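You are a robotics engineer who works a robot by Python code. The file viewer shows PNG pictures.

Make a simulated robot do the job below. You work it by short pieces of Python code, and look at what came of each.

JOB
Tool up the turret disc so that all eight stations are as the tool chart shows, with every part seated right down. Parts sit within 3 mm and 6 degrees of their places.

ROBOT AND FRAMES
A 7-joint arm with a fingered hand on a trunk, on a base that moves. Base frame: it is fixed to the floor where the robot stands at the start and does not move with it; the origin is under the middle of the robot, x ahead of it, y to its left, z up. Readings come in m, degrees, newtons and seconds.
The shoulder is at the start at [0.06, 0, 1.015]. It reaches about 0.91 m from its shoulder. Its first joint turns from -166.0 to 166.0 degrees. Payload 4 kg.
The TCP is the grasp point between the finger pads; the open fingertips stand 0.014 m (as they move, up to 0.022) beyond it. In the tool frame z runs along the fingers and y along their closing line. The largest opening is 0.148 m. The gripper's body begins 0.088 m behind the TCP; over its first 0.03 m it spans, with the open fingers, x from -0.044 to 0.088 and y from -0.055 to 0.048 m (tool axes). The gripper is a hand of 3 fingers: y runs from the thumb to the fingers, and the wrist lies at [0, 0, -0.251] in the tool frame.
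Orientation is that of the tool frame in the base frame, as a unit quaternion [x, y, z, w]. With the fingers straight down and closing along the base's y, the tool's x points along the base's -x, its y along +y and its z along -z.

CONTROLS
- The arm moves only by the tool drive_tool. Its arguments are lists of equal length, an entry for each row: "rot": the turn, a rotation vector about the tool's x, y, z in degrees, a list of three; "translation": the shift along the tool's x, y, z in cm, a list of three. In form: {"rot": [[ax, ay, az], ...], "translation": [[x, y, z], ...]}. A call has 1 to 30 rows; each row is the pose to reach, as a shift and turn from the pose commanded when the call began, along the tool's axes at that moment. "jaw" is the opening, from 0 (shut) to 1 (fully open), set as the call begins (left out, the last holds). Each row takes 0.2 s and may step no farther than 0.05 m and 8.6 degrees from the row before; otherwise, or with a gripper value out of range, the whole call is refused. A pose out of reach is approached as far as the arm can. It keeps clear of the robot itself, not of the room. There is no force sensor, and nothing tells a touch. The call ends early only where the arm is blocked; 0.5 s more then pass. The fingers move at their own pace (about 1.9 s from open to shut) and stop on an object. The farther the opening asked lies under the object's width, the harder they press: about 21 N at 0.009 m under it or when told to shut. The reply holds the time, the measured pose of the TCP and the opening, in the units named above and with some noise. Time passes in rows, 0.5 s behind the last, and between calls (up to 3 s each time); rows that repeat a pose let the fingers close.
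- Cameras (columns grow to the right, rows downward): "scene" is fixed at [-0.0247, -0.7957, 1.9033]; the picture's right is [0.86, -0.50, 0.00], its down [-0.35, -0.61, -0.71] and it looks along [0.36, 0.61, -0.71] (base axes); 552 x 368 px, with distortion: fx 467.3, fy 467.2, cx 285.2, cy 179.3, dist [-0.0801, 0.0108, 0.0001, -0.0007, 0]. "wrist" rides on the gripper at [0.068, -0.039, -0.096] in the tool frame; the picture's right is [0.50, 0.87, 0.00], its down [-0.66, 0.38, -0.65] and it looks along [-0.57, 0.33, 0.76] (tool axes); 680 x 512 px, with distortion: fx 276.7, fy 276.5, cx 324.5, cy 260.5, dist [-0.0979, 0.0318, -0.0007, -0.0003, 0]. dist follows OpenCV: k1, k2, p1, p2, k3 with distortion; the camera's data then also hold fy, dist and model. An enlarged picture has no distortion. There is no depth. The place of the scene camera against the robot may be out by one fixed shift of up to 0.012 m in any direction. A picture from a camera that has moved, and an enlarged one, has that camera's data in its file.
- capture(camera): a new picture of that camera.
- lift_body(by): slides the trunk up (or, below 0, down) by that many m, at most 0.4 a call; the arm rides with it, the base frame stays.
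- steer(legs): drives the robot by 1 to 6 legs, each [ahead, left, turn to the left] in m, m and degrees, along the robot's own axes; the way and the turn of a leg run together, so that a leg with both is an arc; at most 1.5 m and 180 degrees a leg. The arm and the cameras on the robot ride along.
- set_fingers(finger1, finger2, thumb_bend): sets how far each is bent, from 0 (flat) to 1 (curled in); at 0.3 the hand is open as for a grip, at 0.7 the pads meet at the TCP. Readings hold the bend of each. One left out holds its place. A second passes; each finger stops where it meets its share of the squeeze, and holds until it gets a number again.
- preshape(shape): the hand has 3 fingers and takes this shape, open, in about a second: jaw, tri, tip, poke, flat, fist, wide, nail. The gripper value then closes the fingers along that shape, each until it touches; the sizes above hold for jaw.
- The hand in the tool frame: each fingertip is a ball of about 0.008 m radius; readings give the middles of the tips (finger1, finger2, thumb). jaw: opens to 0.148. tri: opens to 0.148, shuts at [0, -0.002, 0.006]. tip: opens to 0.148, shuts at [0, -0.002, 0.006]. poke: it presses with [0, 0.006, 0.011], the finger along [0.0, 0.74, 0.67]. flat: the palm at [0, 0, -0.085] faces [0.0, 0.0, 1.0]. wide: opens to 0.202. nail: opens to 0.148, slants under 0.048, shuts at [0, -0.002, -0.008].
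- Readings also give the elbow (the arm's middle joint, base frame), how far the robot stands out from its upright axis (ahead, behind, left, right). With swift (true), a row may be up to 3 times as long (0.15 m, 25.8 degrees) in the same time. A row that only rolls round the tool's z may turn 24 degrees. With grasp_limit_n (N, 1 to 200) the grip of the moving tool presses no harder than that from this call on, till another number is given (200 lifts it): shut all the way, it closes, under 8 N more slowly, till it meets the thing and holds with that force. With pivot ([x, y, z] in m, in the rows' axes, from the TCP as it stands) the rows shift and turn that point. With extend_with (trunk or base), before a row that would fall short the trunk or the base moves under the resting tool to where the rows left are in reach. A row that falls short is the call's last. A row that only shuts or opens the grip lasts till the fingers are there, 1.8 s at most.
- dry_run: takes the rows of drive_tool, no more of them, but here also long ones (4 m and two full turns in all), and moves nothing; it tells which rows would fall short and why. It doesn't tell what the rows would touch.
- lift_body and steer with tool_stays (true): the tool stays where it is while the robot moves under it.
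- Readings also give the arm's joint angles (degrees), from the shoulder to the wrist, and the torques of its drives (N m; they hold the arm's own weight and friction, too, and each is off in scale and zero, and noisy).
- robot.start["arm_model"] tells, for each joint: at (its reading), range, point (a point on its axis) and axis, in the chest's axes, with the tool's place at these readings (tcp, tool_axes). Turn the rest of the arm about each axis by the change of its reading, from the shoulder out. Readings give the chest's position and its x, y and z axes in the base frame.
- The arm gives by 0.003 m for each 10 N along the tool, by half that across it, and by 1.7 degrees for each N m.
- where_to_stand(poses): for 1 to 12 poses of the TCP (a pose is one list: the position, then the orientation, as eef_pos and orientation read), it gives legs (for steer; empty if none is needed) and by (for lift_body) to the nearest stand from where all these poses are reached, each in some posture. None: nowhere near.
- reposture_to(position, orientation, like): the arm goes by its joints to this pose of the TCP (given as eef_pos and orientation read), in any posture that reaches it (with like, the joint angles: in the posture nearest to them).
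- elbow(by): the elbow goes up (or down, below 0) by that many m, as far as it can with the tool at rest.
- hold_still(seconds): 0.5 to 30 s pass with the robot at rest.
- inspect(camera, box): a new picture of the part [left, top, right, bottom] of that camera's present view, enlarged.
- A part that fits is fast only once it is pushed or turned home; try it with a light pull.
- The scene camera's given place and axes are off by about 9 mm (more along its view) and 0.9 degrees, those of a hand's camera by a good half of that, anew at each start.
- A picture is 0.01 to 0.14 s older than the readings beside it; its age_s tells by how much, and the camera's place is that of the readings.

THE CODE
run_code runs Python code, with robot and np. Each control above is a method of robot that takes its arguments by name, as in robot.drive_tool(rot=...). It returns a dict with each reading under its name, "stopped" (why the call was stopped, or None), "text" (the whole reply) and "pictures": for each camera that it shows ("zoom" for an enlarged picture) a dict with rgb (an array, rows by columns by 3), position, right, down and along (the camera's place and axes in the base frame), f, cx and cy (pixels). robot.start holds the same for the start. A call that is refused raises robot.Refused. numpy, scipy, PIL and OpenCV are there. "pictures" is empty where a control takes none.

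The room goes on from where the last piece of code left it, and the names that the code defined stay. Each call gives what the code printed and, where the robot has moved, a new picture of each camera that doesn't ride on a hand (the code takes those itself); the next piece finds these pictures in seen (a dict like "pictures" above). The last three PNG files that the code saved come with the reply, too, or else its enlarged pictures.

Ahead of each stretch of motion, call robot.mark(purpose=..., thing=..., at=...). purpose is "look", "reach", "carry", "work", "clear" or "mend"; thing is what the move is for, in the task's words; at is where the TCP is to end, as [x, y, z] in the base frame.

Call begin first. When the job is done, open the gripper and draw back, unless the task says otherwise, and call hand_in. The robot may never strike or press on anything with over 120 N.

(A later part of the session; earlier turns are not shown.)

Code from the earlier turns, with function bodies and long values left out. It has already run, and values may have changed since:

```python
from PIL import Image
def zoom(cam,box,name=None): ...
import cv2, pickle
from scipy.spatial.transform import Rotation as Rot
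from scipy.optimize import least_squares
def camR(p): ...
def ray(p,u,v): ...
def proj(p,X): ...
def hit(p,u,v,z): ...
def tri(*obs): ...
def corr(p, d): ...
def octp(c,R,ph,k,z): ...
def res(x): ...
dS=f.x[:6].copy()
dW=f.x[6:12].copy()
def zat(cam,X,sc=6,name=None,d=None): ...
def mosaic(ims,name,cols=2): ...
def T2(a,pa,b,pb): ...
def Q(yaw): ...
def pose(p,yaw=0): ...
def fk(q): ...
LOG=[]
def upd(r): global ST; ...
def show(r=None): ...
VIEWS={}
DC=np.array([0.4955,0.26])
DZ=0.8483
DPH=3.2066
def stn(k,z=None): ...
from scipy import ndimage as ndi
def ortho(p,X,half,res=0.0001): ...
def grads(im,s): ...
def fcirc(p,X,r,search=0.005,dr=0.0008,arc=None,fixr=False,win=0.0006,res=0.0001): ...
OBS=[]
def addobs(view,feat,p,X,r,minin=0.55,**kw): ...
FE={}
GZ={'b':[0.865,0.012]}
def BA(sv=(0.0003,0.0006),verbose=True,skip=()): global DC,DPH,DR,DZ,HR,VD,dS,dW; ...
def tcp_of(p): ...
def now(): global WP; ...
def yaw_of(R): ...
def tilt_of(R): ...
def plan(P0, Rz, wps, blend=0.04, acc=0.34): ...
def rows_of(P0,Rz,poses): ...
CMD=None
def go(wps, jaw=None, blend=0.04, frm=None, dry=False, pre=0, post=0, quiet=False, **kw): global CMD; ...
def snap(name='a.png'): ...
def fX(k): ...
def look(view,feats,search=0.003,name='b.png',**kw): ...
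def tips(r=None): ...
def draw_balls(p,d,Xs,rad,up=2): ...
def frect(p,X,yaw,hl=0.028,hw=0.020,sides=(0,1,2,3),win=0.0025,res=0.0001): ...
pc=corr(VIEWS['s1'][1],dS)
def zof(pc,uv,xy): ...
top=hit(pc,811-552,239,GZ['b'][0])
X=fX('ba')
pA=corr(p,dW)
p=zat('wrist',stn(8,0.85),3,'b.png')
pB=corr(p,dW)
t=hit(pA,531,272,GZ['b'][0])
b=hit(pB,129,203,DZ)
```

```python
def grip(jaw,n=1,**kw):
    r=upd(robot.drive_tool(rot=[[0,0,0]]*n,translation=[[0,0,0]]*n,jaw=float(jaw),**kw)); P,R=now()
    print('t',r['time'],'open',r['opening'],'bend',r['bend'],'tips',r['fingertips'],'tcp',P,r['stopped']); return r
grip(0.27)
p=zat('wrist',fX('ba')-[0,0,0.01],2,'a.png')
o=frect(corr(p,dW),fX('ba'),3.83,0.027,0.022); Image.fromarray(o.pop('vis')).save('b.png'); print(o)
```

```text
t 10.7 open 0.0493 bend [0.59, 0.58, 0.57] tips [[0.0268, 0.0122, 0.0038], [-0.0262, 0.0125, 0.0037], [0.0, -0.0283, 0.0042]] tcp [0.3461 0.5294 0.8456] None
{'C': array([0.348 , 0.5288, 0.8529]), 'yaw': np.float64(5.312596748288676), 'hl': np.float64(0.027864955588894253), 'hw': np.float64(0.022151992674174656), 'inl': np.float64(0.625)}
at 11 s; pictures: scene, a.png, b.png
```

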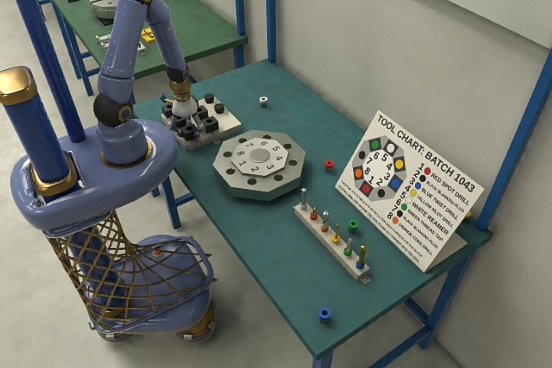

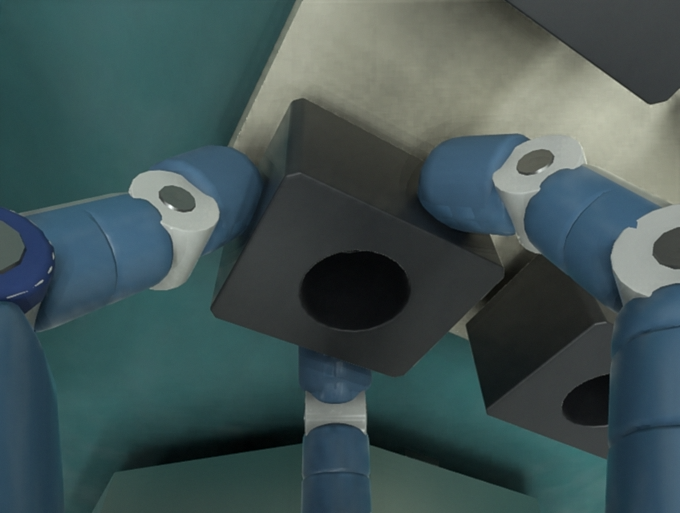

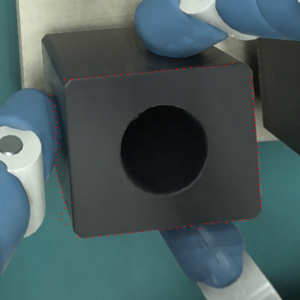

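```python
pG=corr(p,dW); PG=now()
robot.mark(purpose='carry',thing='black block',at=[*stn(3)[:2],0.873])
P,R=now()
go([([P[0]+0.0005,P[1],0.88],R,0.015),([P[0]+0.0005,P[1],0.94],R,0.035)]); print(ST['fingertips'])
P,R=now(); pH=corr(zat('wrist',P-[0,0,0.003],2,'a.png'),dW); zat('scene',P-[0,0,0.02],name='b.png');
```

```text
t 12.6 tcp [0.3476 0.5292 0.9411] err mm [ 0.9 -0.2  1.1] yaw -86.36 tilt [0.27 0.11] open 0.0468 q [-23.6, 6.0, 2.3, 141.8, -0.4, 31.9, 22.9]
[[0.0275, 0.015, 0.0047], [-0.0268, 0.0141, 0.0049], [0.0004, -0.0249, 0.0045]]
at 13 s; pictures: scene, a.png, b.png
```

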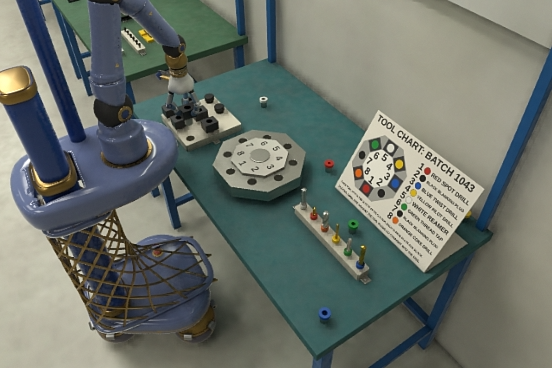

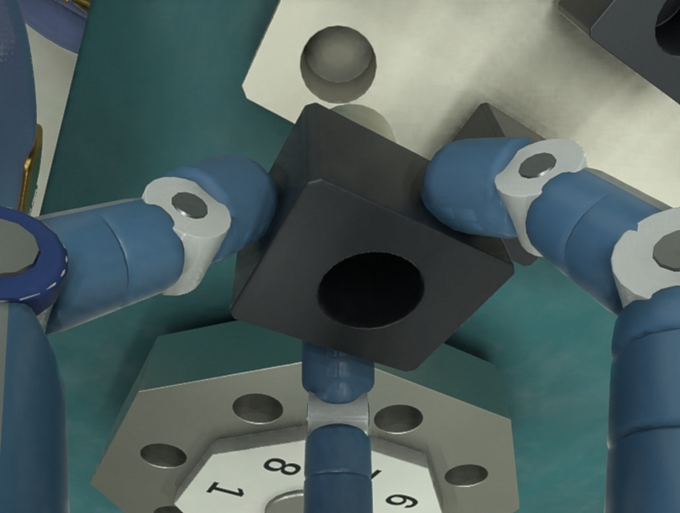

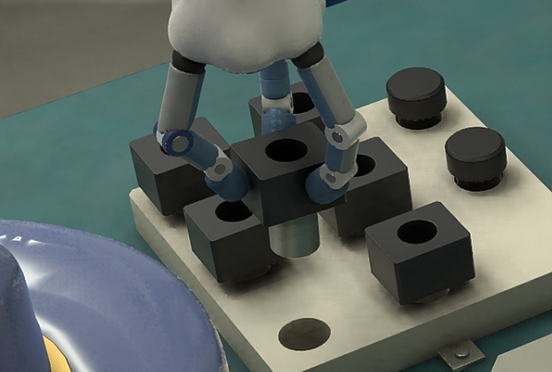

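```python
def seg(a,b,n=14):
    a,b=np.array(a,float),np.array(b,float); t=np.linspace(0.06,0.94,n)[:,None]; d=(b-a)/np.linalg.norm(b-a); return np.c_[a+(b-a)*t,np.tile(d,(n,1))]
def circ(r,z,a0=0,a1=360,n=48):
    th=np.radians(np.linspace(a0,a1,n,endpoint=False)); return np.c_[r*np.cos(th),r*np.sin(th),np.full(n,z),-np.sin(th),np.cos(th),np.zeros(n)]
def block_model(cam,hl=0.027,hw=0.022,H=0.036,c=0.002):
    # origin: middle of the top face; cam: camera place in the block's frame
    M=[]
    for s in range(4):
        n=np.array([[1,0],[0,1],[-1,0],[0,-1]][s],float); t=np.array([-n[1],n[0]]); h,e=(hl,hw) if s%2==0 else (hw,hl)
        a,b=n*h-t*(e-c),n*h+t*(e-c)
        if cam[:2]@n>h:
            M.append(seg([*(a-n*0.0005),0],[*(b-n*0.0005),0])); M.append(seg([*a,-H+0.0005],[*b,-H+0.0005]))
            for q,tt in((a,-t),(b,t)):
                if cam[:2]@tt<e:
                    q2=q+(tt-n)*c if (cam[:2]-q)@(tt+n)>0 else q
                    M.append(seg([*q2,-0.001],[*q2,-H+0.001],10))
        else: M.append(seg([*(a-n*0.0003),0],[*(b-n*0.0003),0]))
    M.append(circ(0.0125,0)); return np.vstack(M)
def track(p,model,X,Rb,wins=(14,7,3,2),prior=(0.01,0.3),mask=True,name=None,extra=None):
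    im=p['rgb']; gx,gy=grads(im,1.1); H,W=im.shape[:2]; X=np.array(X,float); X0,Rb0=X.copy(),Rb
    f=ndi.gaussian_filter(im.astype(np.float32),(1.5,1.5,0))
    bl=(f[...,2]>1.45*f[...,0])&(f[...,2]>1.13*f[...,1])&(f[...,2]>45); bl=ndi.binary_dilation(ndi.binary_opening(bl,iterations=2),iterations=4)
    for w in wins:
        M=model(Rb.inv().apply(p['position']-X)); Pw=X+Rb.apply(M[:,:3]); uv=proj(p,Pw); t=proj(p,Pw+Rb.apply(M[:,3:])*1e-4)-uv; t/=np.linalg.norm(t,axis=1)[:,None]; nn=np.c_[-t[:,1],t[:,0]]
        s=np.arange(-w,w+.01,0.2); xs=uv[:,0]+s[:,None]*nn[:,0]; ys=uv[:,1]+s[:,None]*nn[:,1]; g=0
        for k in range(3):
            g=g+sum(ndi.map_coordinates(gx[...,k],[ys+o*t[:,1],xs+o*t[:,0]],order=1)*nn[:,0]+ndi.map_coordinates(gy[...,k],[ys+o*t[:,1],xs+o*t[:,0]],order=1)*nn[:,1] for o in(-2,0,2))**2
        g=np.sqrt(g)/3; i=(g*np.exp(-0.3*(s[:,None]/w)**2)).argmax(0); j=np.arange(len(M)); e=np.c_[xs[i,j],ys[i,j]]
        ok=(i>0)&(i<len(s)-1)&(g[i,j]>0.12)&(uv[:,0]>4)&(uv[:,0]<W-5)&(uv[:,1]>4)&(uv[:,1]<H-5)
        if mask: ok&=~bl[np.clip(e[:,1].round().astype(int),0,H-1),np.clip(e[:,0].round().astype(int),0,W-1)]
        def rs(v):
            R2=Rot.from_rotvec(v[3:])*Rb
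            return np.r_[((proj(p,X+v[:3]+R2.apply(M[ok,:3]))-e[ok])*nn[ok]).sum(1),(X+v[:3]-X0)/prior[0],(R2*Rb0.inv()).as_rotvec()/prior[1]]
        ff=least_squares(rs,np.zeros(6),loss='cauchy',f_scale=max(0.6,w/5),x_scale=[.001]*3+[.03]*3); X=X+ff.x[:3]; Rb=Rot.from_rotvec(ff.x[3:])*Rb
    rr=ff.fun[:-6]; vis=np.clip(im*1.5,0,255).astype(np.uint8)
    for q in proj(p,X+Rb.apply(M[:,:3])): cv2.circle(vis,tuple(q.round().astype(int).tolist()),1,(255,0,0),-1)
    for q in e[ok][abs(rr)<1]: cv2.circle(vis,tuple(q.round().astype(int).tolist()),1,(0,255,0),-1)
    if name: Image.fromarray(vis).save(name)
    return X,Rb,dict(n=len(M),inl=int((abs(rr)<1).sum()),med=round(float(np.median(abs(rr))),2)),vis
def desc(X,Rb): 
    z=Rb.apply([0,0,1]); x=Rb.apply([1,0,0]); return 'top %s yaw %.2f lean(top toward x,y) %s'%(X.round(4),np.degrees(np.arctan2(x[1],x[0])),np.degrees(z[:2]).round(2))
Rz=lambda a: Rot.from_euler('z',a,degrees=True)
Xa,Ra,i_,v1=track(pA,block_model,fX('ba'),Rz(3.83)); print('before',desc(Xa,Ra),i_)
Xg,Rg,i_,v2=track(pG,block_model,fX('ba')+[0.002,0,0],Rz(5)); print('gripped',desc(Xg,Rg),i_)
P,R=now()
def pnp(p,uvs,pts):
    K=np.array([[p['f'],0,p['cx']],[0,p['f'],p['cy']],[0,0,1.]]); ok,rv,tv=cv2.solvePnP(np.array(pts,float),np.array(uvs,float),K,None,flags=cv2.SOLVEPNP_SQPNP)
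    Rc=camR(p); return p['position']+Rc@tv.ravel(),Rot.from_matrix(Rc)*Rot.from_rotvec(rv.ravel())
X1,R1=pnp(pH,[(315,181),(513,264),(410,370),(233,313),(313,103)],[[-.026,.021,0],[.026,.021,0],[.026,-.021,0],[-.026,-.021,0],[-.026,.021,-.036]])
Xh,Rh,i_,v3=track(pH,block_model,X1,R1); print('lifted',desc(Xh,Rh),i_,'tcp',P)
mosaic([v1,v2,v3],'a.png',3)
```

```text
before top [0.3455 0.5289 0.8529] yaw 3.93 lean(top toward x,y) [-1.1   0.91] {'n': 152, 'inl': 102, 'med': 0.38}
gripped top [0.3497 0.5292 0.8527] yaw 4.14 lean(top toward x,y) [1.71 1.95] {'n': 152, 'inl': 97, 'med': 0.39}
lifted top [0.3561 0.5292 0.9452] yaw 4.20 lean(top toward x,y) [3.44 1.74] {'n': 152, 'inl': 100, 'med': 0.43} tcp [0.3476 0.5292 0.9411]
at 13 s; pictures: none, as the robot has not moved
```

View /workdir/runs/start0/a.png

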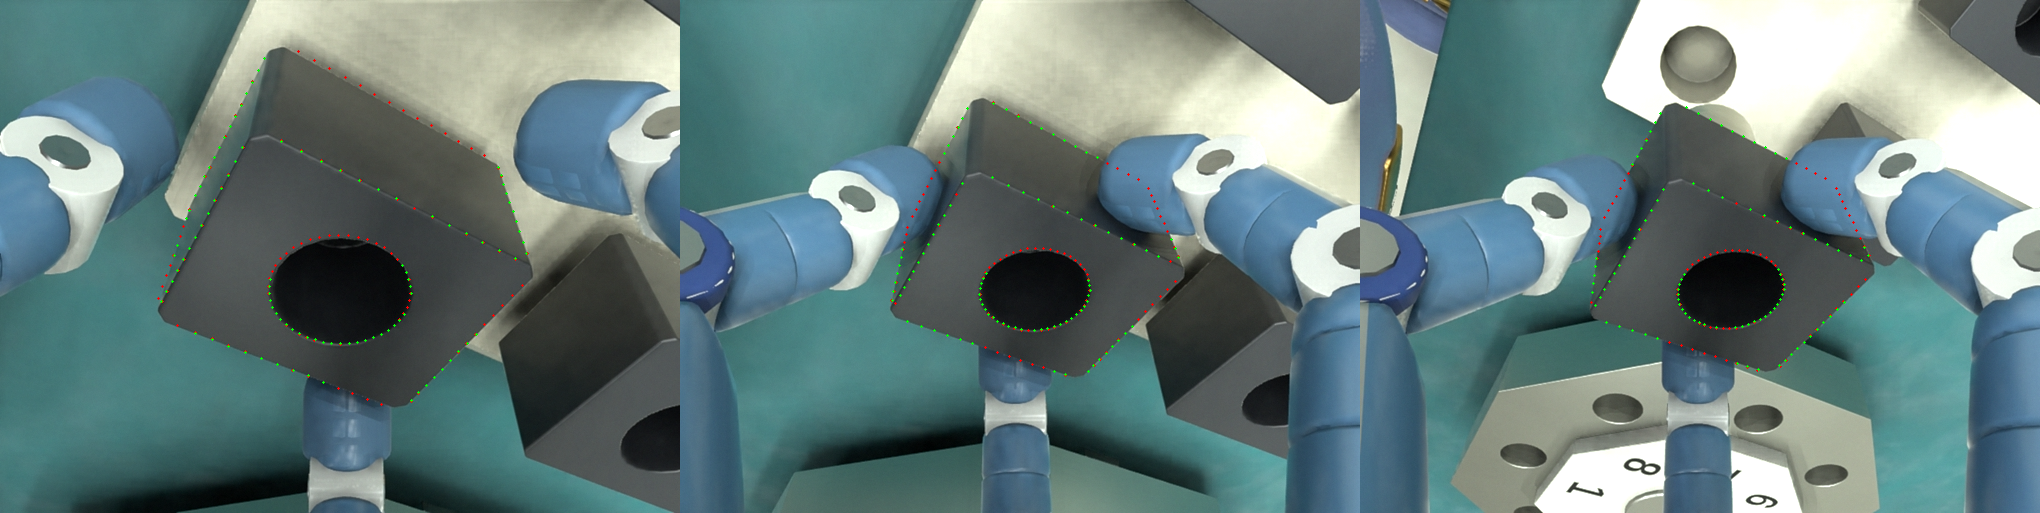

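```python
P,R=now(); pH2=corr(zat('wrist',P-[-0.005,0,0.008],3,'a.png'),dW)
for H in (0.034,0.035,0.036):
    m=lambda cam:block_model(cam,H=H)
    a=track(pA,m,Xa,Ra); b=track(pH,m,Xh,Rh); c=track(pH2,m,Xh,Rh)
    print(H,'before',desc(*a[:2]),a[2]); print('   lifted',desc(*b[:2]),b[2]); print('   now   ',desc(*c[:2]),c[2])
pS=corr(zat('scene',P-[0,0,0.03]),dS)
def overlay(p,X,Rb,M,up=2):
    im=cv2.resize(np.clip(p['rgb']*1.3,0,255).astype(np.uint8),None,fx=up,fy=up,interpolation=cv2.INTER_CUBIC)
    for q in proj(p,X+Rb.apply(M[:,:3])): cv2.circle(im,tuple(((q+.5)*up-.5).round().astype(int).tolist()),1,(255,0,0),-1)
    return im
M=np.vstack([block_model(Rh.inv().apply(pS['position']-Xh),H=0.035),circ(0.015,-0.07)])
Image.fromarray(overlay(pS,Xh,Rh,M)).save('b.png')
```

```text
0.034 before top [0.3455 0.529  0.853 ] yaw 4.02 lean(top toward x,y) [-0.86  0.68] {'n': 152, 'inl': 119, 'med': 0.35}
   lifted top [0.3559 0.5294 0.9458] yaw 4.53 lean(top toward x,y) [4.08 0.07] {'n': 152, 'inl': 113, 'med': 0.36}
   now    top [0.3558 0.5298 0.946 ] yaw 4.36 lean(top toward x,y) [3.85 0.87] {'n': 152, 'inl': 94, 'med': 0.28}
0.035 before top [0.3455 0.5288 0.8529] yaw 4.12 lean(top toward x,y) [-0.98  1.05] {'n': 152, 'inl': 115, 'med': 0.38}
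   lifted top [0.356  0.5292 0.9455] yaw 4.52 lean(top toward x,y) [3.82 0.46] {'n': 152, 'inl': 104, 'med': 0.4}
   now    top [0.356  0.5295 0.9456] yaw 4.34 lean(top toward x,y) [3.58 1.32] {'n': 152, 'inl': 91, 'med': 0.48}
0.036 before top [0.3455 0.5289 0.8529] yaw 3.92 lean(top toward x,y) [-1.1   0.91] {'n': 152, 'inl': 103, 'med': 0.38}
   lifted top [0.3561 0.5293 0.9452] yaw 4.21 lean(top toward x,y) [3.44 1.75] {'n': 152, 'inl': 100, 'med': 0.36}
   now    top [0.3561 0.5292 0.9452] yaw 4.36 lean(top toward x,y) [3.34 1.76] {'n': 152, 'inl': 83, 'med': 0.48}
at 13 s; pictures: a.png, b.png
```

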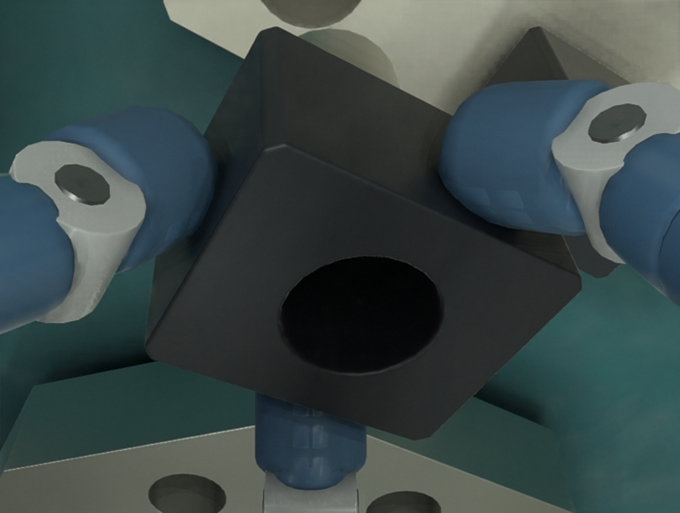

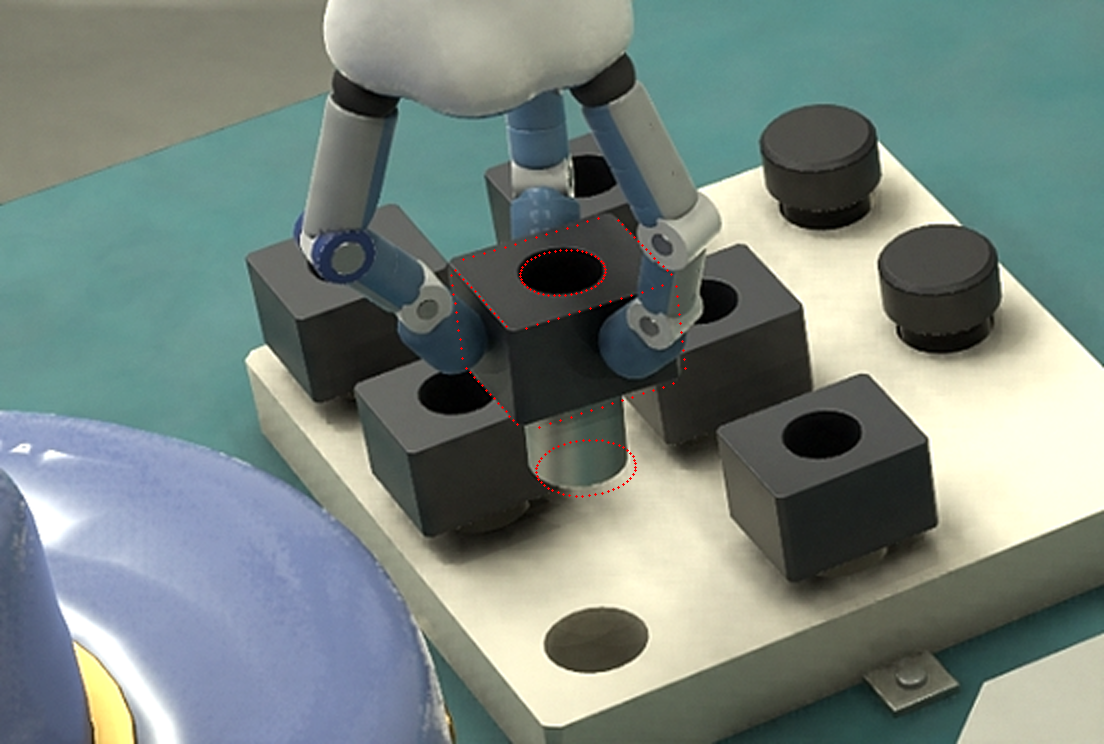

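```python
from scipy.spatial import ConvexHull
SH=dict(hl=0.027,hw=0.022,H=0.034,c=0.002,b=0.0005,rb=0.0125,rs=0.015,Ls=0.034,bs=0.001)
def cyl_sil(cam,r,z0,z1,n=12):
    d=np.hypot(*cam[:2]); a=np.arctan2(cam[1],cam[0]); h=np.arccos(min(r/d,1))
    return np.vstack([seg([r*np.cos(a+s*h),r*np.sin(a+s*h),z0],[r*np.cos(a+s*h),r*np.sin(a+s*h),z1],n) for s in(-1,1)])
def near_arc(cam,r,z,n=24,far=False):
    d=np.hypot(*cam[:2]); a=np.degrees(np.arctan2(cam[1],cam[0])); h=np.degrees(np.arccos(min(r/d,1)))
    return circ(r,z,a+h,a+360-h,n) if far else circ(r,z,a-h,a+h,n)
def box_hides(cam,Pt,hl,hw,z0,z1):
    lo=np.array([-hl,-hw,z0]);hi=np.array([hl,hw,z1]); d=cam-Pt; d=np.where(abs(d)<1e-9,1e-9,d)
    t0=(lo-Pt)/d;t1=(hi-Pt)/d; return np.minimum(t0,t1).max(1)<np.maximum(t0,t1).min(1)
def blockM(cam,s,topo=None,shank=True):
    hl,hw,H,c,b=[s[k] for k in('hl','hw','H','c','b')]
    def ring(i,z):
        l,w,cc=hl-i,hw-i,c-0.586*i
        return [[l,w-cc,z],[l-cc,w,z],[-l+cc,w,z],[-l,w-cc,z],[-l,-w+cc,z],[-l+cc,-w,z],[l-cc,-w,z],[l,-w+cc,z]]
    V=np.array(ring(b,0)+ring(0,-b)+ring(0,-H+b)+ring(b,-H)); new=topo is None
    if new:
        f=-cam/np.linalg.norm(cam); u=np.cross(f,[0,0,1]); u/=np.linalg.norm(u); w=np.cross(f,u); D=V-cam
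        hv=ConvexHull(np.c_[D@u/(D@f),D@w/(D@f)]).vertices
        ed=[(i,j) for i,j in zip(hv,np.roll(hv,-1)) if np.linalg.norm(V[i]-V[j])>0.015]
        cr=[(i,(i+1)%8) for i,n,h in((7,(1,0),hl),(1,(0,1),hw),(3,(-1,0),hl),(5,(0,-1),hw)) if cam[:2]@np.array(n)>h+0.003]
        topo=dict(ed=ed,cr=cr,cam=cam)
    cam=topo['cam']
    M=[np.c_[seg(V[i],V[j],18),np.ones(18)] for i,j in topo['ed']]
    M+=[np.c_[seg((V[i]+V[i+8])/2,(V[j]+V[j+8])/2,18),np.full(18,0.5)] for i,j in topo['cr']]
    M+=[np.c_[near_arc(cam,s['rb']+b,0),np.full(24,0.7)],np.c_[near_arc(cam,s['rb']+b/2,-b/2,far=True),np.full(24,0.4)]]
    if shank:
        S=np.vstack([cyl_sil(cam,s['rs'],-H,-H-s['Ls']+s['bs'],24),near_arc(cam,s['rs'],-H-s['Ls']+s['bs'],36)])
        if new: topo['sv']=~box_hides(cam,S[:,:3],hl+0.0008,hw+0.0008,-H,0)
        M.append(np.c_[S,np.ones(len(S))][topo['sv']])
    return np.vstack(M),topo
def trackN(ps,model,shape,X,Rb,free=(),wins=(8,4,2.5,2),lean_prior=None,mask=True,spin=True,ssd=0.001):
    shape=dict(shape); s0=dict(shape); X=np.array(X,float); D=[]
    for p in ps:
        im=p['rgb']; f=ndi.gaussian_filter(im.astype(np.float32),(1.5,1.5,0))
        bl=(f[...,2]>1.45*f[...,0])&(f[...,2]>1.13*f[...,1])&(f[...,2]>45); bl=ndi.binary_dilation(ndi.binary_opening(bl,iterations=2),iterations=3)
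        D.append((*grads(im,1.0),bl))
    for w in wins:
        E=[]
        for p,(gx,gy,bl) in zip(ps,D):
            H,W=bl.shape; M,topo=model(Rb.inv().apply(p['position']-X),shape); Pw=X+Rb.apply(M[:,:3]); uv=proj(p,Pw); t=proj(p,Pw+Rb.apply(M[:,3:6])*1e-4)-uv; t/=np.linalg.norm(t,axis=1)[:,None]; nn=np.c_[-t[:,1],t[:,0]]
            s=np.arange(-w,w+.01,0.2); xs=uv[:,0]+s[:,None]*nn[:,0]; ys=uv[:,1]+s[:,None]*nn[:,1]; g=0
            for k in range(3):
                g=g+sum(ndi.map_coordinates(gx[...,k],[ys+o*t[:,1],xs+o*t[:,0]],order=1)*nn[:,0]+ndi.map_coordinates(gy[...,k],[ys+o*t[:,1],xs+o*t[:,0]],order=1)*nn[:,1] for o in(-1.5,0,1.5))**2
            g=np.sqrt(g)/3; i=(g*np.exp(-0.3*(s[:,None]/w)**2)).argmax(0); j=np.arange(len(M)); e=np.c_[xs[i,j],ys[i,j]]
            ok=(i>0)&(i<len(s)-1)&(g[i,j]>0.12)&(uv[:,0]>4)&(uv[:,0]<W-5)&(uv[:,1]>4)&(uv[:,1]<H-5)
            if mask: ok&=~bl[np.clip(e[:,1].round().astype(int),0,H-1),np.clip(e[:,0].round().astype(int),0,W-1)]
            E.append((topo,e,nn,ok,M[:,6]))
        def parts(v):
            R2=Rot.from_rotvec(v[3:6])*Rb; sh=dict(shape); sh.update({k:shape[k]+v[6+i] for i,k in enumerate(free)})
            return [((proj(p,X+v[:3]+R2.apply(model(None,sh,topo)[0][ok,:3]))-e[ok])*nn[ok]).sum(1) for p,(topo,e,nn,ok,wt) in zip(ps,E)],R2,sh
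        def rs(v):
            pr,R2,sh=parts(v); o=[r*wt[ok] for r,(_,_,_,ok,wt) in zip(pr,E)]+[v[:3]/0.02,v[3:6]/(0.5 if spin else np.array([.5,.5,.001])),[(sh[k]-s0[k])/ssd for k in free]]
            if lean_prior is not None: o.append(np.tile((R2.apply([0,0,1])[:2]-lean_prior[0])/lean_prior[1]/10,100))
            return np.concatenate(o)
        ff=least_squares(rs,np.zeros(6+len(free)),loss='cauchy',f_scale=max(0.6,w/5),x_scale=[.001]*3+[.03]*3+[.001]*len(free)); pr,R2,sh=parts(ff.x); X=X+ff.x[:3]; Rb=R2; shape=sh
    vis=[];info=[]
    for p,r,(topo,e,nn,ok,wt) in zip(ps,pr,E):
        v=np.clip(p['rgb']*1.4,0,255).astype(np.uint8)
        for q in proj(p,X+Rb.apply(model(None,shape,topo)[0][:,:3])): cv2.circle(v,tuple(q.round().astype(int).tolist()),1,(255,0,0),-1)
        for q in e[ok][abs(r)<1]: cv2.circle(v,tuple(q.round().astype(int).tolist()),1,(0,255,0),-1)
        vis.append(v); info.append((int((abs(r)<1).sum()),len(e),round(float(np.median(abs(r))),2) if len(r) else None))
    return dict(X=X,R=Rb,shape=shape,vis=vis,info=info)
noshank=lambda cam,s,topo=None: blockM(cam,s,topo,False)
o=trackN([pA],noshank,SH,Xa,Rz(3.83),wins=(4,3,2)); print(desc(o['X'],o['R']),o['info'])
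o1=trackN([pA],noshank,SH,Xa,Rz(3.83),free=('hl','hw','H','rb','b'),wins=(4,3,2),lean_prior=(np.zeros(2),0.0005)); print(desc(o1['X'],o1['R']),o1['info'],{k:round(v*1000,2) for k,v in o1['shape'].items()})
o2=trackN([pH2,pS],blockM,SH,Xh,Rot.from_euler('y',5,degrees=True)*Rz(4.3),free=('Ls','rs'),ssd=0.003); print(desc(o2['X'],o2['R']),o2['info'],{k:round(v*1000,2) for k,v in o2['shape'].items()})
o3=trackN([pH2],blockM,o2['shape'],o2['X'],o2['R'],wins=(4,3,2)); print(desc(o3['X'],o3['R']),o3['info'])
mosaic([o1['vis'][0]]+o2['vis']+o3['vis'],'a.png',2)
```

```text
top [0.3457 0.5287 0.8531] yaw 3.89 lean(top toward x,y) [-0.33  0.14] [(149, 192, 0.35)]
top [0.3463 0.528  0.8519] yaw 3.83 lean(top toward x,y) [ 0. -0.] [(175, 192, 0.19)] {'hl': np.float64(27.22), 'hw': np.float64(22.16), 'H': np.float64(33.97), 'c': 2.0, 'b': np.float64(0.02), 'rb': np.float64(12.45), 'rs': 15.0, 'Ls': 34.0, 'bs': 1.0}
top [0.356  0.5296 0.9462] yaw 4.21 lean(top toward x,y) [4.4  0.19] [(127, 214, 0.45), (180, 252, 0.42)] {'hl': 27.0, 'hw': 22.0, 'H': 34.0, 'c': 2.0, 'b': 0.5, 'rb': 12.5, 'rs': np.float64(14.86), 'Ls': np.float64(35.22), 'bs': 1.0}
top [0.356  0.5296 0.9462] yaw 4.24 lean(top toward x,y) [4.35 0.24] [(133, 214, 0.42)]
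at 13 s; pictures: a.png
```

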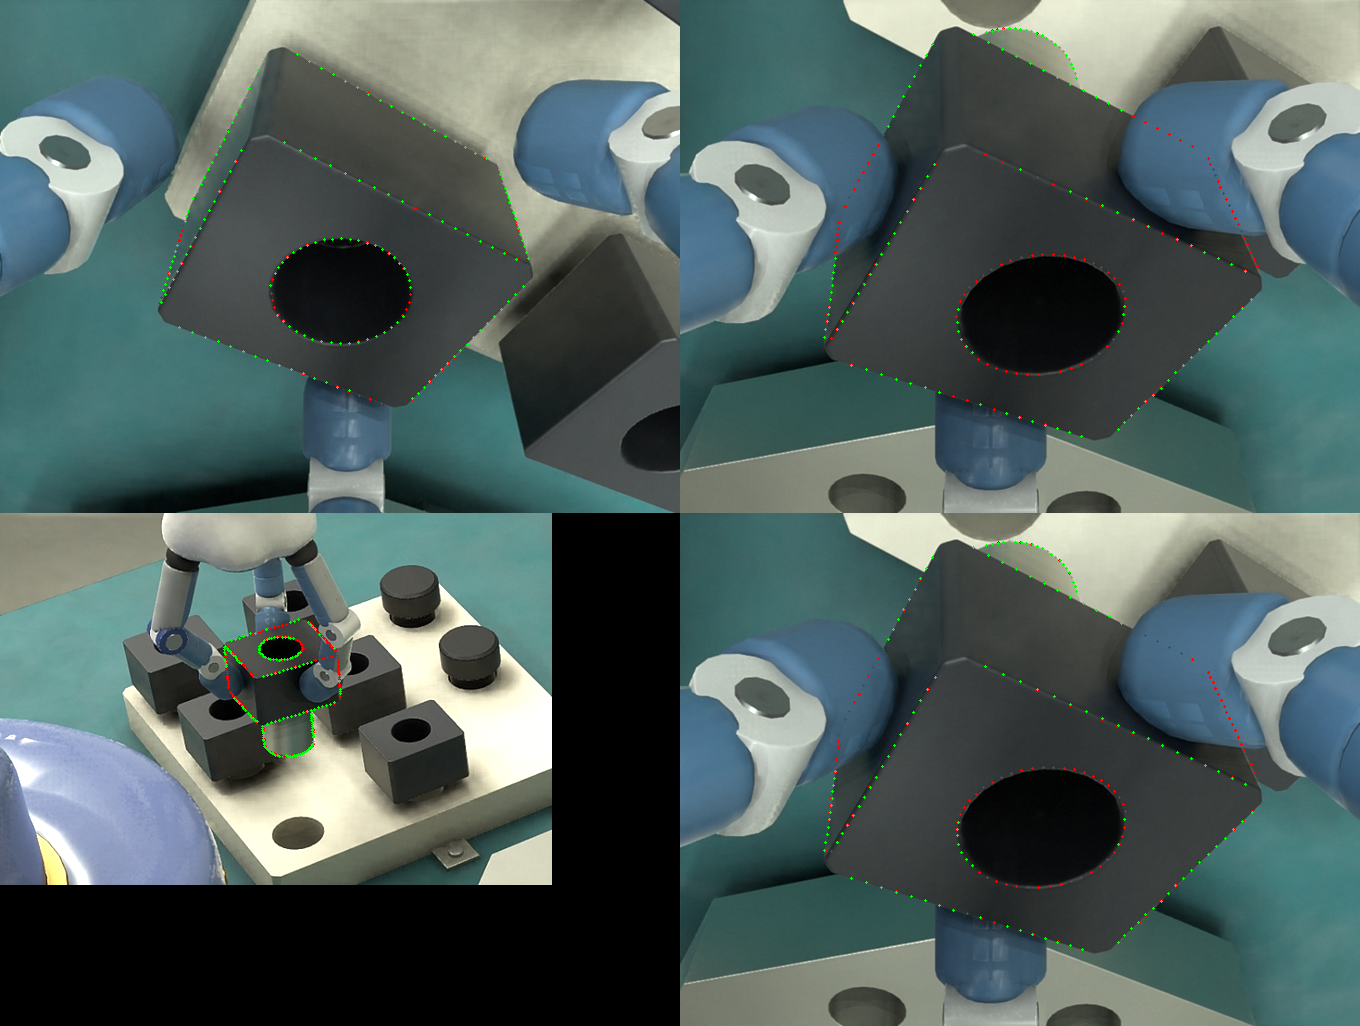

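```python
SH.update(Ls=0.0352,rs=0.0149,b=0.0003,hl=0.0271,hw=0.0221)
def set_held(X,Rb):
    global HELD
    P,R=now(); HELD=(R.inv().apply(X-P),R.inv()*Rb)
def held_now():
    P,R=now(); return P+R.apply(HELD[0]),R*HELD[1]
def tcp_for(X,Rb):
    R=Rb*HELD[1].inv(); return np.array(X)-R.apply(HELD[0]),R
def wp(X,Rb,v=0.047): return (*tcp_for(X,Rb),v)
def meas_block(scene=True,name='a.png',wins=(10,5,3,2)):
    X,Rb=held_now(); ps=[corr(zat('wrist',X-[0,0,0.014],2.8),dW)]
    o=trackN(ps,blockM,SH,X,Rb,wins=wins); print('wrist only',desc(o['X'],o['R']),o['info']); vis=o['vis']
    if scene:
        ps.append(corr(zat('scene',X-[0,0,0.03]),dS)); o2=trackN(ps,blockM,SH,o['X'],o['R'],wins=(3,2)); print('both      ',desc(o2['X'],o2['R']),o2['info']); vis=[vis[0],o2['vis'][1]]
    set_held(o['X'],o['R']); tip=o['X']+o['R'].apply([0,0,-SH['H']-SH['Ls']]); print('shank tip',tip,'in hand mm',(HELD[0]*1000).round(1))
    if name: mosaic(vis,name)
    return o['X'],o['R'],tip
set_held(o2['X'],o2['R'])
up=lambda X,h: np.array(X)+[0,0,h]
Tg=stn(3,DZ+0.034); Rt=Rz(np.degrees(DPH)-180)
X,Rb=held_now()
go([wp(up(X,0.012),Rb),wp(up(Tg,0.105),Rt),wp(up(Tg,0.047),Rt,0.025)],blend=[0.012,0.035])
X,Rb,tip=meas_block(); print('target',Tg); snap('c.png')
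```

```text
t 16.0 tcp [0.4998 0.1493 0.9167] err mm [ 0.6  1.3 -2.1] yaw -86.4 tilt [4.12 0.46] open 0.0468 q [24.0, 33.5, -13.7, 103.9, 15.5, 41.2, -49.9]
wrist only top [0.5076 0.1492 0.9201] yaw 4.21 lean(top toward x,y) [-6.96 -0.89] [(132, 213, 0.23)]
both       top [0.5076 0.1492 0.9202] yaw 4.21 lean(top toward x,y) [-7.02 -0.82] [(138, 213, 0.26), (182, 236, 0.37)]
shank tip [0.516  0.1502 0.8514] in hand mm [-0.7  8.  -2.8]
target [0.5072 0.1484 0.8776]
at 16 s; pictures: scene, a.png, c.png
```

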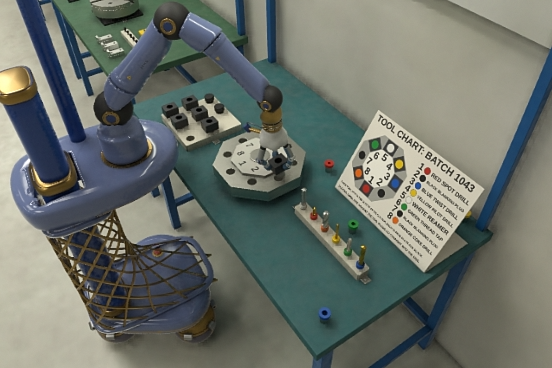

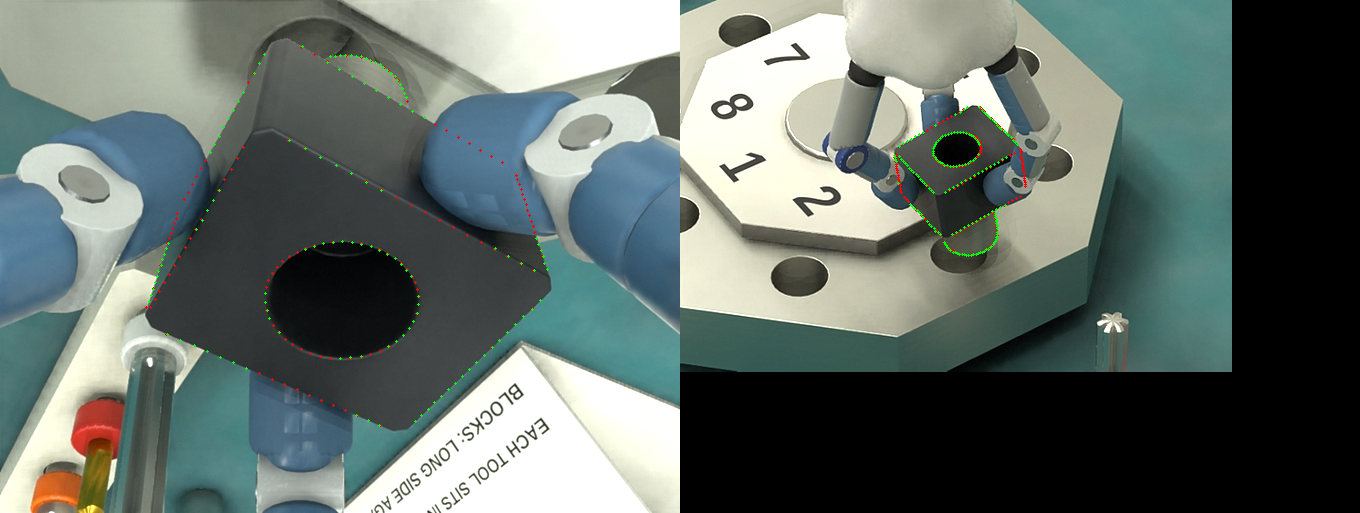

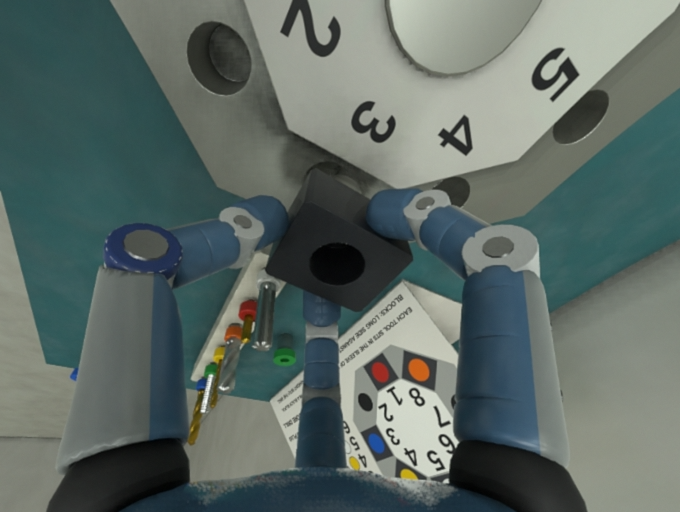

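```python
for l in LOG[2:]: print(l['time'],l['opening'],l['bend'],l['fingertips'],l['joint torques'],l['joint angles'])
P,R=now()
a=zat('wrist',P+R.apply([0,-0.035,-0.005]),3); b=zat('wrist',P+R.apply([0.035,0.02,-0.005]),3)
mosaic([a,b],'a.png')
p=zat('scene',P); Image.fromarray(cv2.resize(p['rgb'],None,fx=2,fy=2,interpolation=cv2.INTER_CUBIC)).save('b.png')
```

```text
7.3 0.0901 [0.46, 0.46, 0.46] [[0.0447, 0.0257, 0.0063], [-0.0456, 0.0259, 0.0056], [0.0008, -0.0532, 0.0059]] [0.01, -4.81, -0.08, -5.23, -0.02, 0.03, 0.07] [-22.8, -1.3, 4.6, 136.0, 0.1, 45.7, -2.4]
9.4 0.0693 [0.51, 0.51, 0.51] [[0.0371, 0.0209, 0.0058], [-0.0371, 0.0214, 0.0062], [-0.0004, -0.0414, 0.0059]] [-0.15, -7.09, 0.23, -2.61, 0.03, -0.01, 0.02] [-25.0, 24.6, 1.0, 143.7, -2.0, 11.5, 24.7]
10.7 0.0493 [0.59, 0.58, 0.57] [[0.0268, 0.0122, 0.0038], [-0.0262, 0.0125, 0.0037], [0.0, -0.0283, 0.0042]] [-0.26, -8.11, -0.44, -4.22, -0.05, -0.62, 0.04] [-25.1, 24.6, 1.0, 143.8, -2.0, 11.3, 24.7]
12.6 0.0468 [0.58, 0.58, 0.59] [[0.0275, 0.015, 0.0047], [-0.0268, 0.0141, 0.0049], [0.0004, -0.0249, 0.0045]] [-0.4, -6.52, 0.02, -6.01, -0.05, -0.08, 0.09] [-23.6, 6.0, 2.3, 141.8, -0.4, 31.9, 22.9]
16.0 0.0468 [0.58, 0.58, 0.59] [[0.0275, 0.015, 0.0047], [-0.0273, 0.0147, 0.0049], [0.0004, -0.0255, 0.004]] [-0.07, -13.55, -1.48, -6.93, 0.08, -0.09, 0.06] [24.0, 33.5, -13.7, 103.9, 15.5, 41.2, -49.9]
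at 16 s; pictures: a.png, b.png
```

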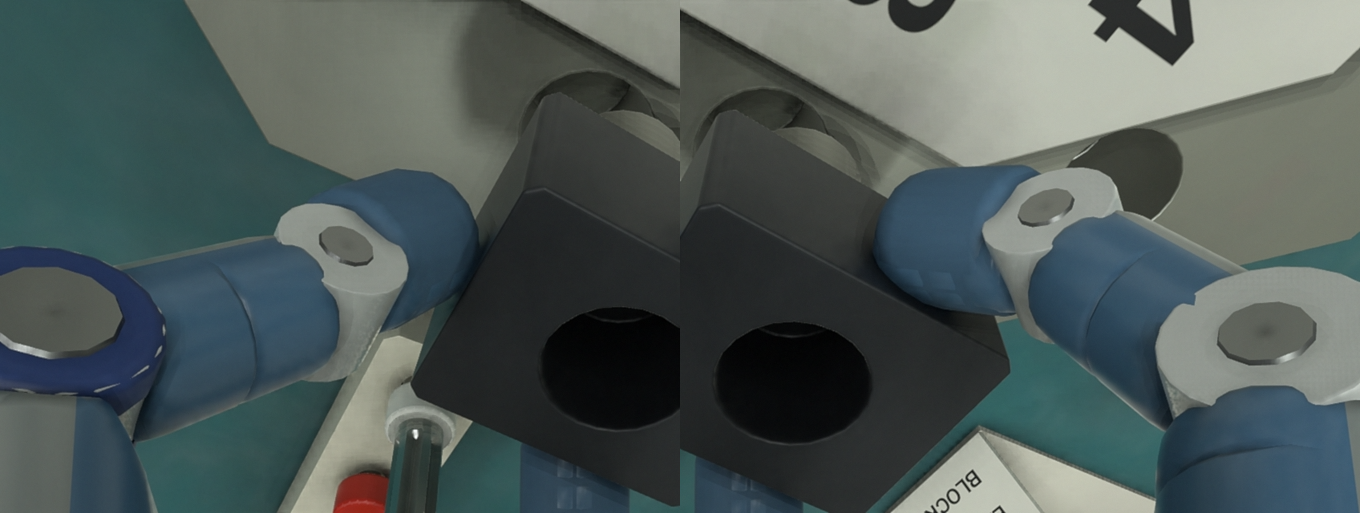

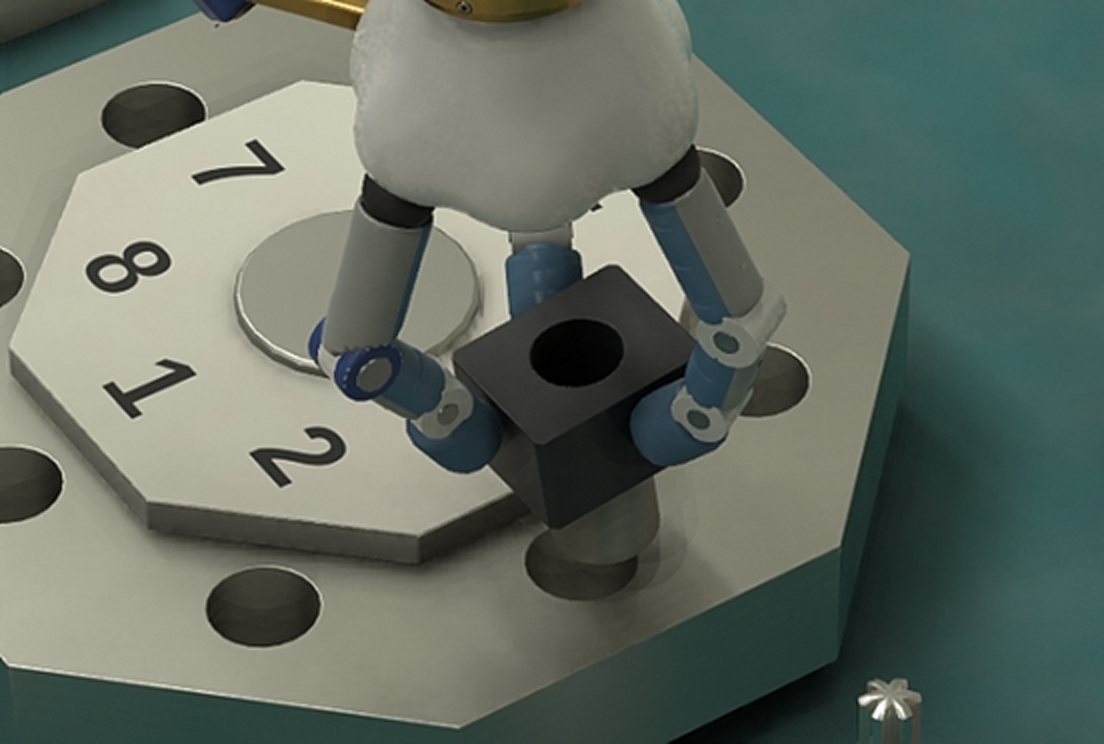

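```python
robot.mark(purpose='mend',thing='black block',at=now()[0].tolist())
r=upd(robot.set_fingers(finger1=0.66,finger2=0.66,thumb_bend=0.61)); print(r['text'])
X,Rb,tip=meas_block(wins=(16,10,5,3,2))
```

```text
time: 17.3
eef_pos: [0.4997, 0.1501, 0.9205]
orientation: [0.684, 0.728, 0.028, 0.029]
opening: 0.0341
shape: fingers
bend: [0.57, 0.56, 0.58]
fingertips: [[0.0284, 0.0129, 0.0102], [-0.0284, 0.0119, 0.01], [0.0001, -0.0277, 0.0047]]
joint angles: [24.0, 32.9, -13.7, 104.4, 15.6, 40.7, -50.1]
joint torques: [-0.56, -10.11, -0.61, -4.6, 0.05, 0.08, 0.04]
elbow: [0.2904, 0.314, 1.3793]
trunk travel left (down, up): [-0.55, 0.04]
robot x, y, heading: [0.0416, 0.4077, -0.0]
stands out: [0.5, 0.305, 0.335, 0.32]
chest position: [0.0392, 0.4072, 1.1143]
chest axes: [[1.0, 0.006, 0.0002], [-0.006, 1.0, -0.0001], [-0.0002, 0.0001, 1.0]]
wrist only top [0.5057 0.1476 0.9252] yaw 3.69 lean(top toward x,y) [-14.22  -1.57] [(56, 195, 0.23)]
both       top [0.5057 0.1477 0.9251] yaw 3.60 lean(top toward x,y) [-14.16  -1.46] [(56, 195, 0.21), (29, 234, 1.1)]
shank tip [0.5229 0.1495 0.8581] in hand mm [-1.3  6.4 -4.3]
at 17 s; pictures: scene, a.png
```

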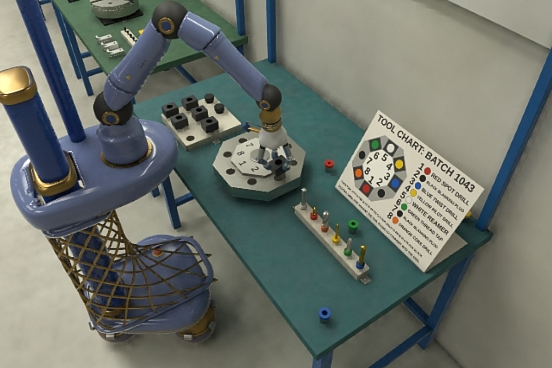

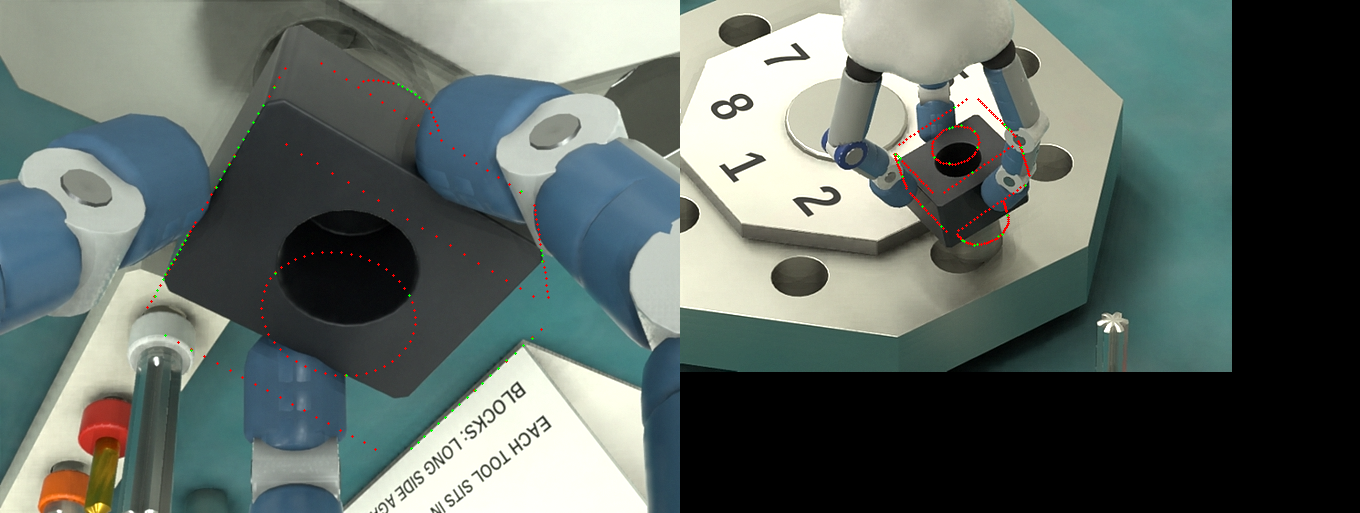

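```python
def search_block(p,X,Rb,n=40,sp=0.006,sa=0.1,seed=0):
    rng=np.random.default_rng(seed); best=None
    for i in range(n):
        o=trackN([p],blockM,SH,X+rng.normal(size=3)*sp*(i>0),Rot.from_rotvec(rng.normal(size=3)*sa*[1,1,.3]*(i>0))*Rb,wins=(14,6,3))
        if best is None or o['info'][0][0]>best['info'][0][0]: best=o
        if best['info'][0][0]>105: break
    return best
p=corr(zat('wrist',np.array([0.507,0.149,0.90]),2.6),dW)
o=search_block(p,np.array([0.507,0.149,0.912]),Rot.from_euler('y',-8,degrees=True)*Rz(4)); set_held(o['X'],o['R'])
X,Rb,tip=meas_block(wins=(4,3,2)); P,R=now(); print(P,tilt_of(R),CMD[0])
print((Rb.inv().apply(tips()-X)*1000).round(1))
p=zat('scene',P-[0,0,0.02]); Image.fromarray(cv2.resize(p['rgb'],None,fx=2,fy=2,interpolation=cv2.INTER_CUBIC)).save('b.png')
```

```text
wrist only top [0.5086 0.1482 0.9124] yaw 3.86 lean(top toward x,y) [-9.1  -0.81] [(132, 210, 0.4)]
both       top [0.5083 0.1485 0.9129] yaw 3.86 lean(top toward x,y) [-9.01 -0.58] [(118, 210, 0.67), (159, 236, 0.52)]
shank tip [0.5196 0.1492 0.8441] in hand mm [-0.8  8.3  8.6]
[0.4996 0.1485 0.9203] [ 4.6564 -0.0013] [0.4992 0.148  0.9189]
[[  4.6  29.1  -2.2]
 [  3.3 -27.7  -1.4]
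 [-35.6   1.1   6.7]]
at 17 s; pictures: a.png, b.png
```

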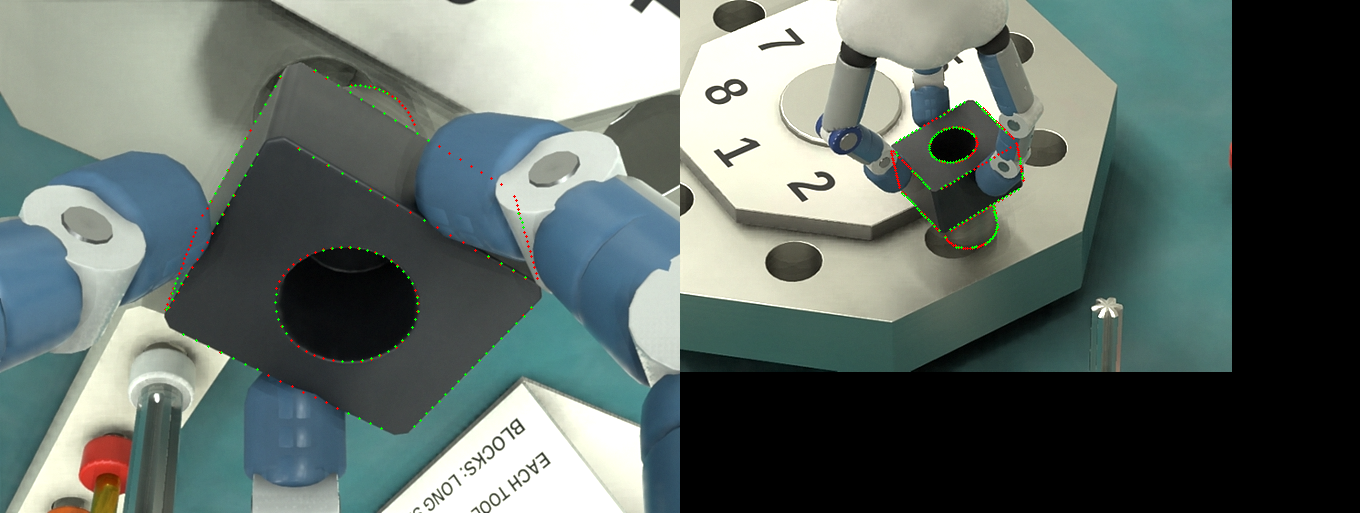

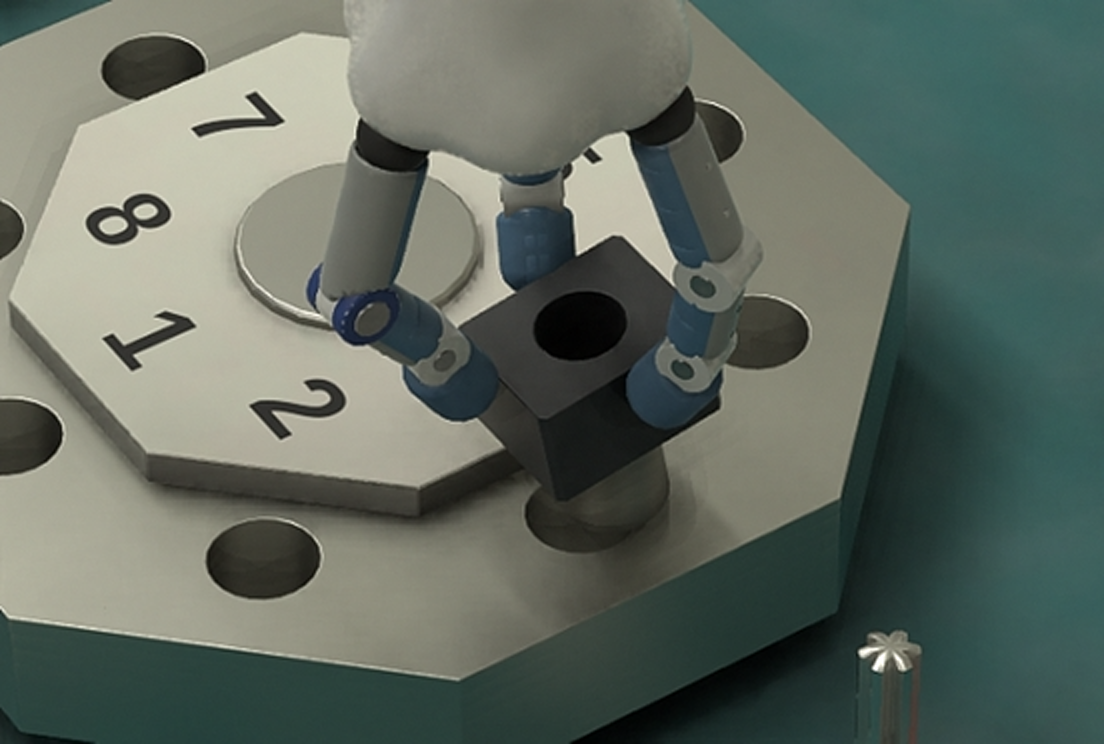

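```python
Xu=np.array([tip[0],tip[1],DZ+SH['H']+SH['Ls']+0.0002])
robot.mark(purpose='mend',thing='black block',at=tcp_for(Xu,Rz(3.85))[0].tolist())
go([wp(Xu,Rz(3.85),0.003)])
X,Rb,tip=meas_block(wins=(14,8,4,2)); show(); print((Rb.inv().apply(tips()-X)*1000).round(1))
```

```text
t 18.7 tcp [0.5127 0.1504 0.9227] err mm [0.8 0.8 0.4] yaw -86.57 tilt [-4.31 -0.74] open 0.0326 q [18.6, 38.8, -17.2, 93.9, 9.9, 52.4, -41.8]
wrist only top [0.52   0.1496 0.9136] yaw 3.58 lean(top toward x,y) [ 0.44 -0.25] [(111, 210, 0.34)]
both       top [0.5201 0.1495 0.9135] yaw 3.45 lean(top toward x,y) [ 0.52 -0.28] [(121, 210, 0.41), (138, 244, 0.57)]
shank tip [0.5195 0.1499 0.8444] in hand mm [-1.1  7.9  8.5]
{'stopped': None, 'time': 18.7, 'eef_pos': [0.5116, 0.15, 0.9221], 'orientation': [0.686, 0.727, -0.029, -0.024], 'opening': 0.0326, 'bend': [0.56, 0.56, 0.61], 'fingertips': [[0.028, 0.0114, 0.0108], [-0.0283, 0.0138, 0.0116], [0.0, -0.0259, 0.0069]], 'joint angles': [18.6, 38.8, -17.2, 93.9, 9.9, 52.4, -41.8], 'joint torques': [-0.51, -10.49, -1.78, -5.09, -0.04, -0.03, 0.07], 'robot x, y, heading': [0.0416, 0.4077, 0.1], 'chest position': [0.0394, 0.4073, 1.1143]}
[[  3.4  29.1  -2.9]
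 [  5.6 -27.2  -3.1]
 [-33.6   1.3   3.9]]
at 19 s; pictures: scene, a.png
```

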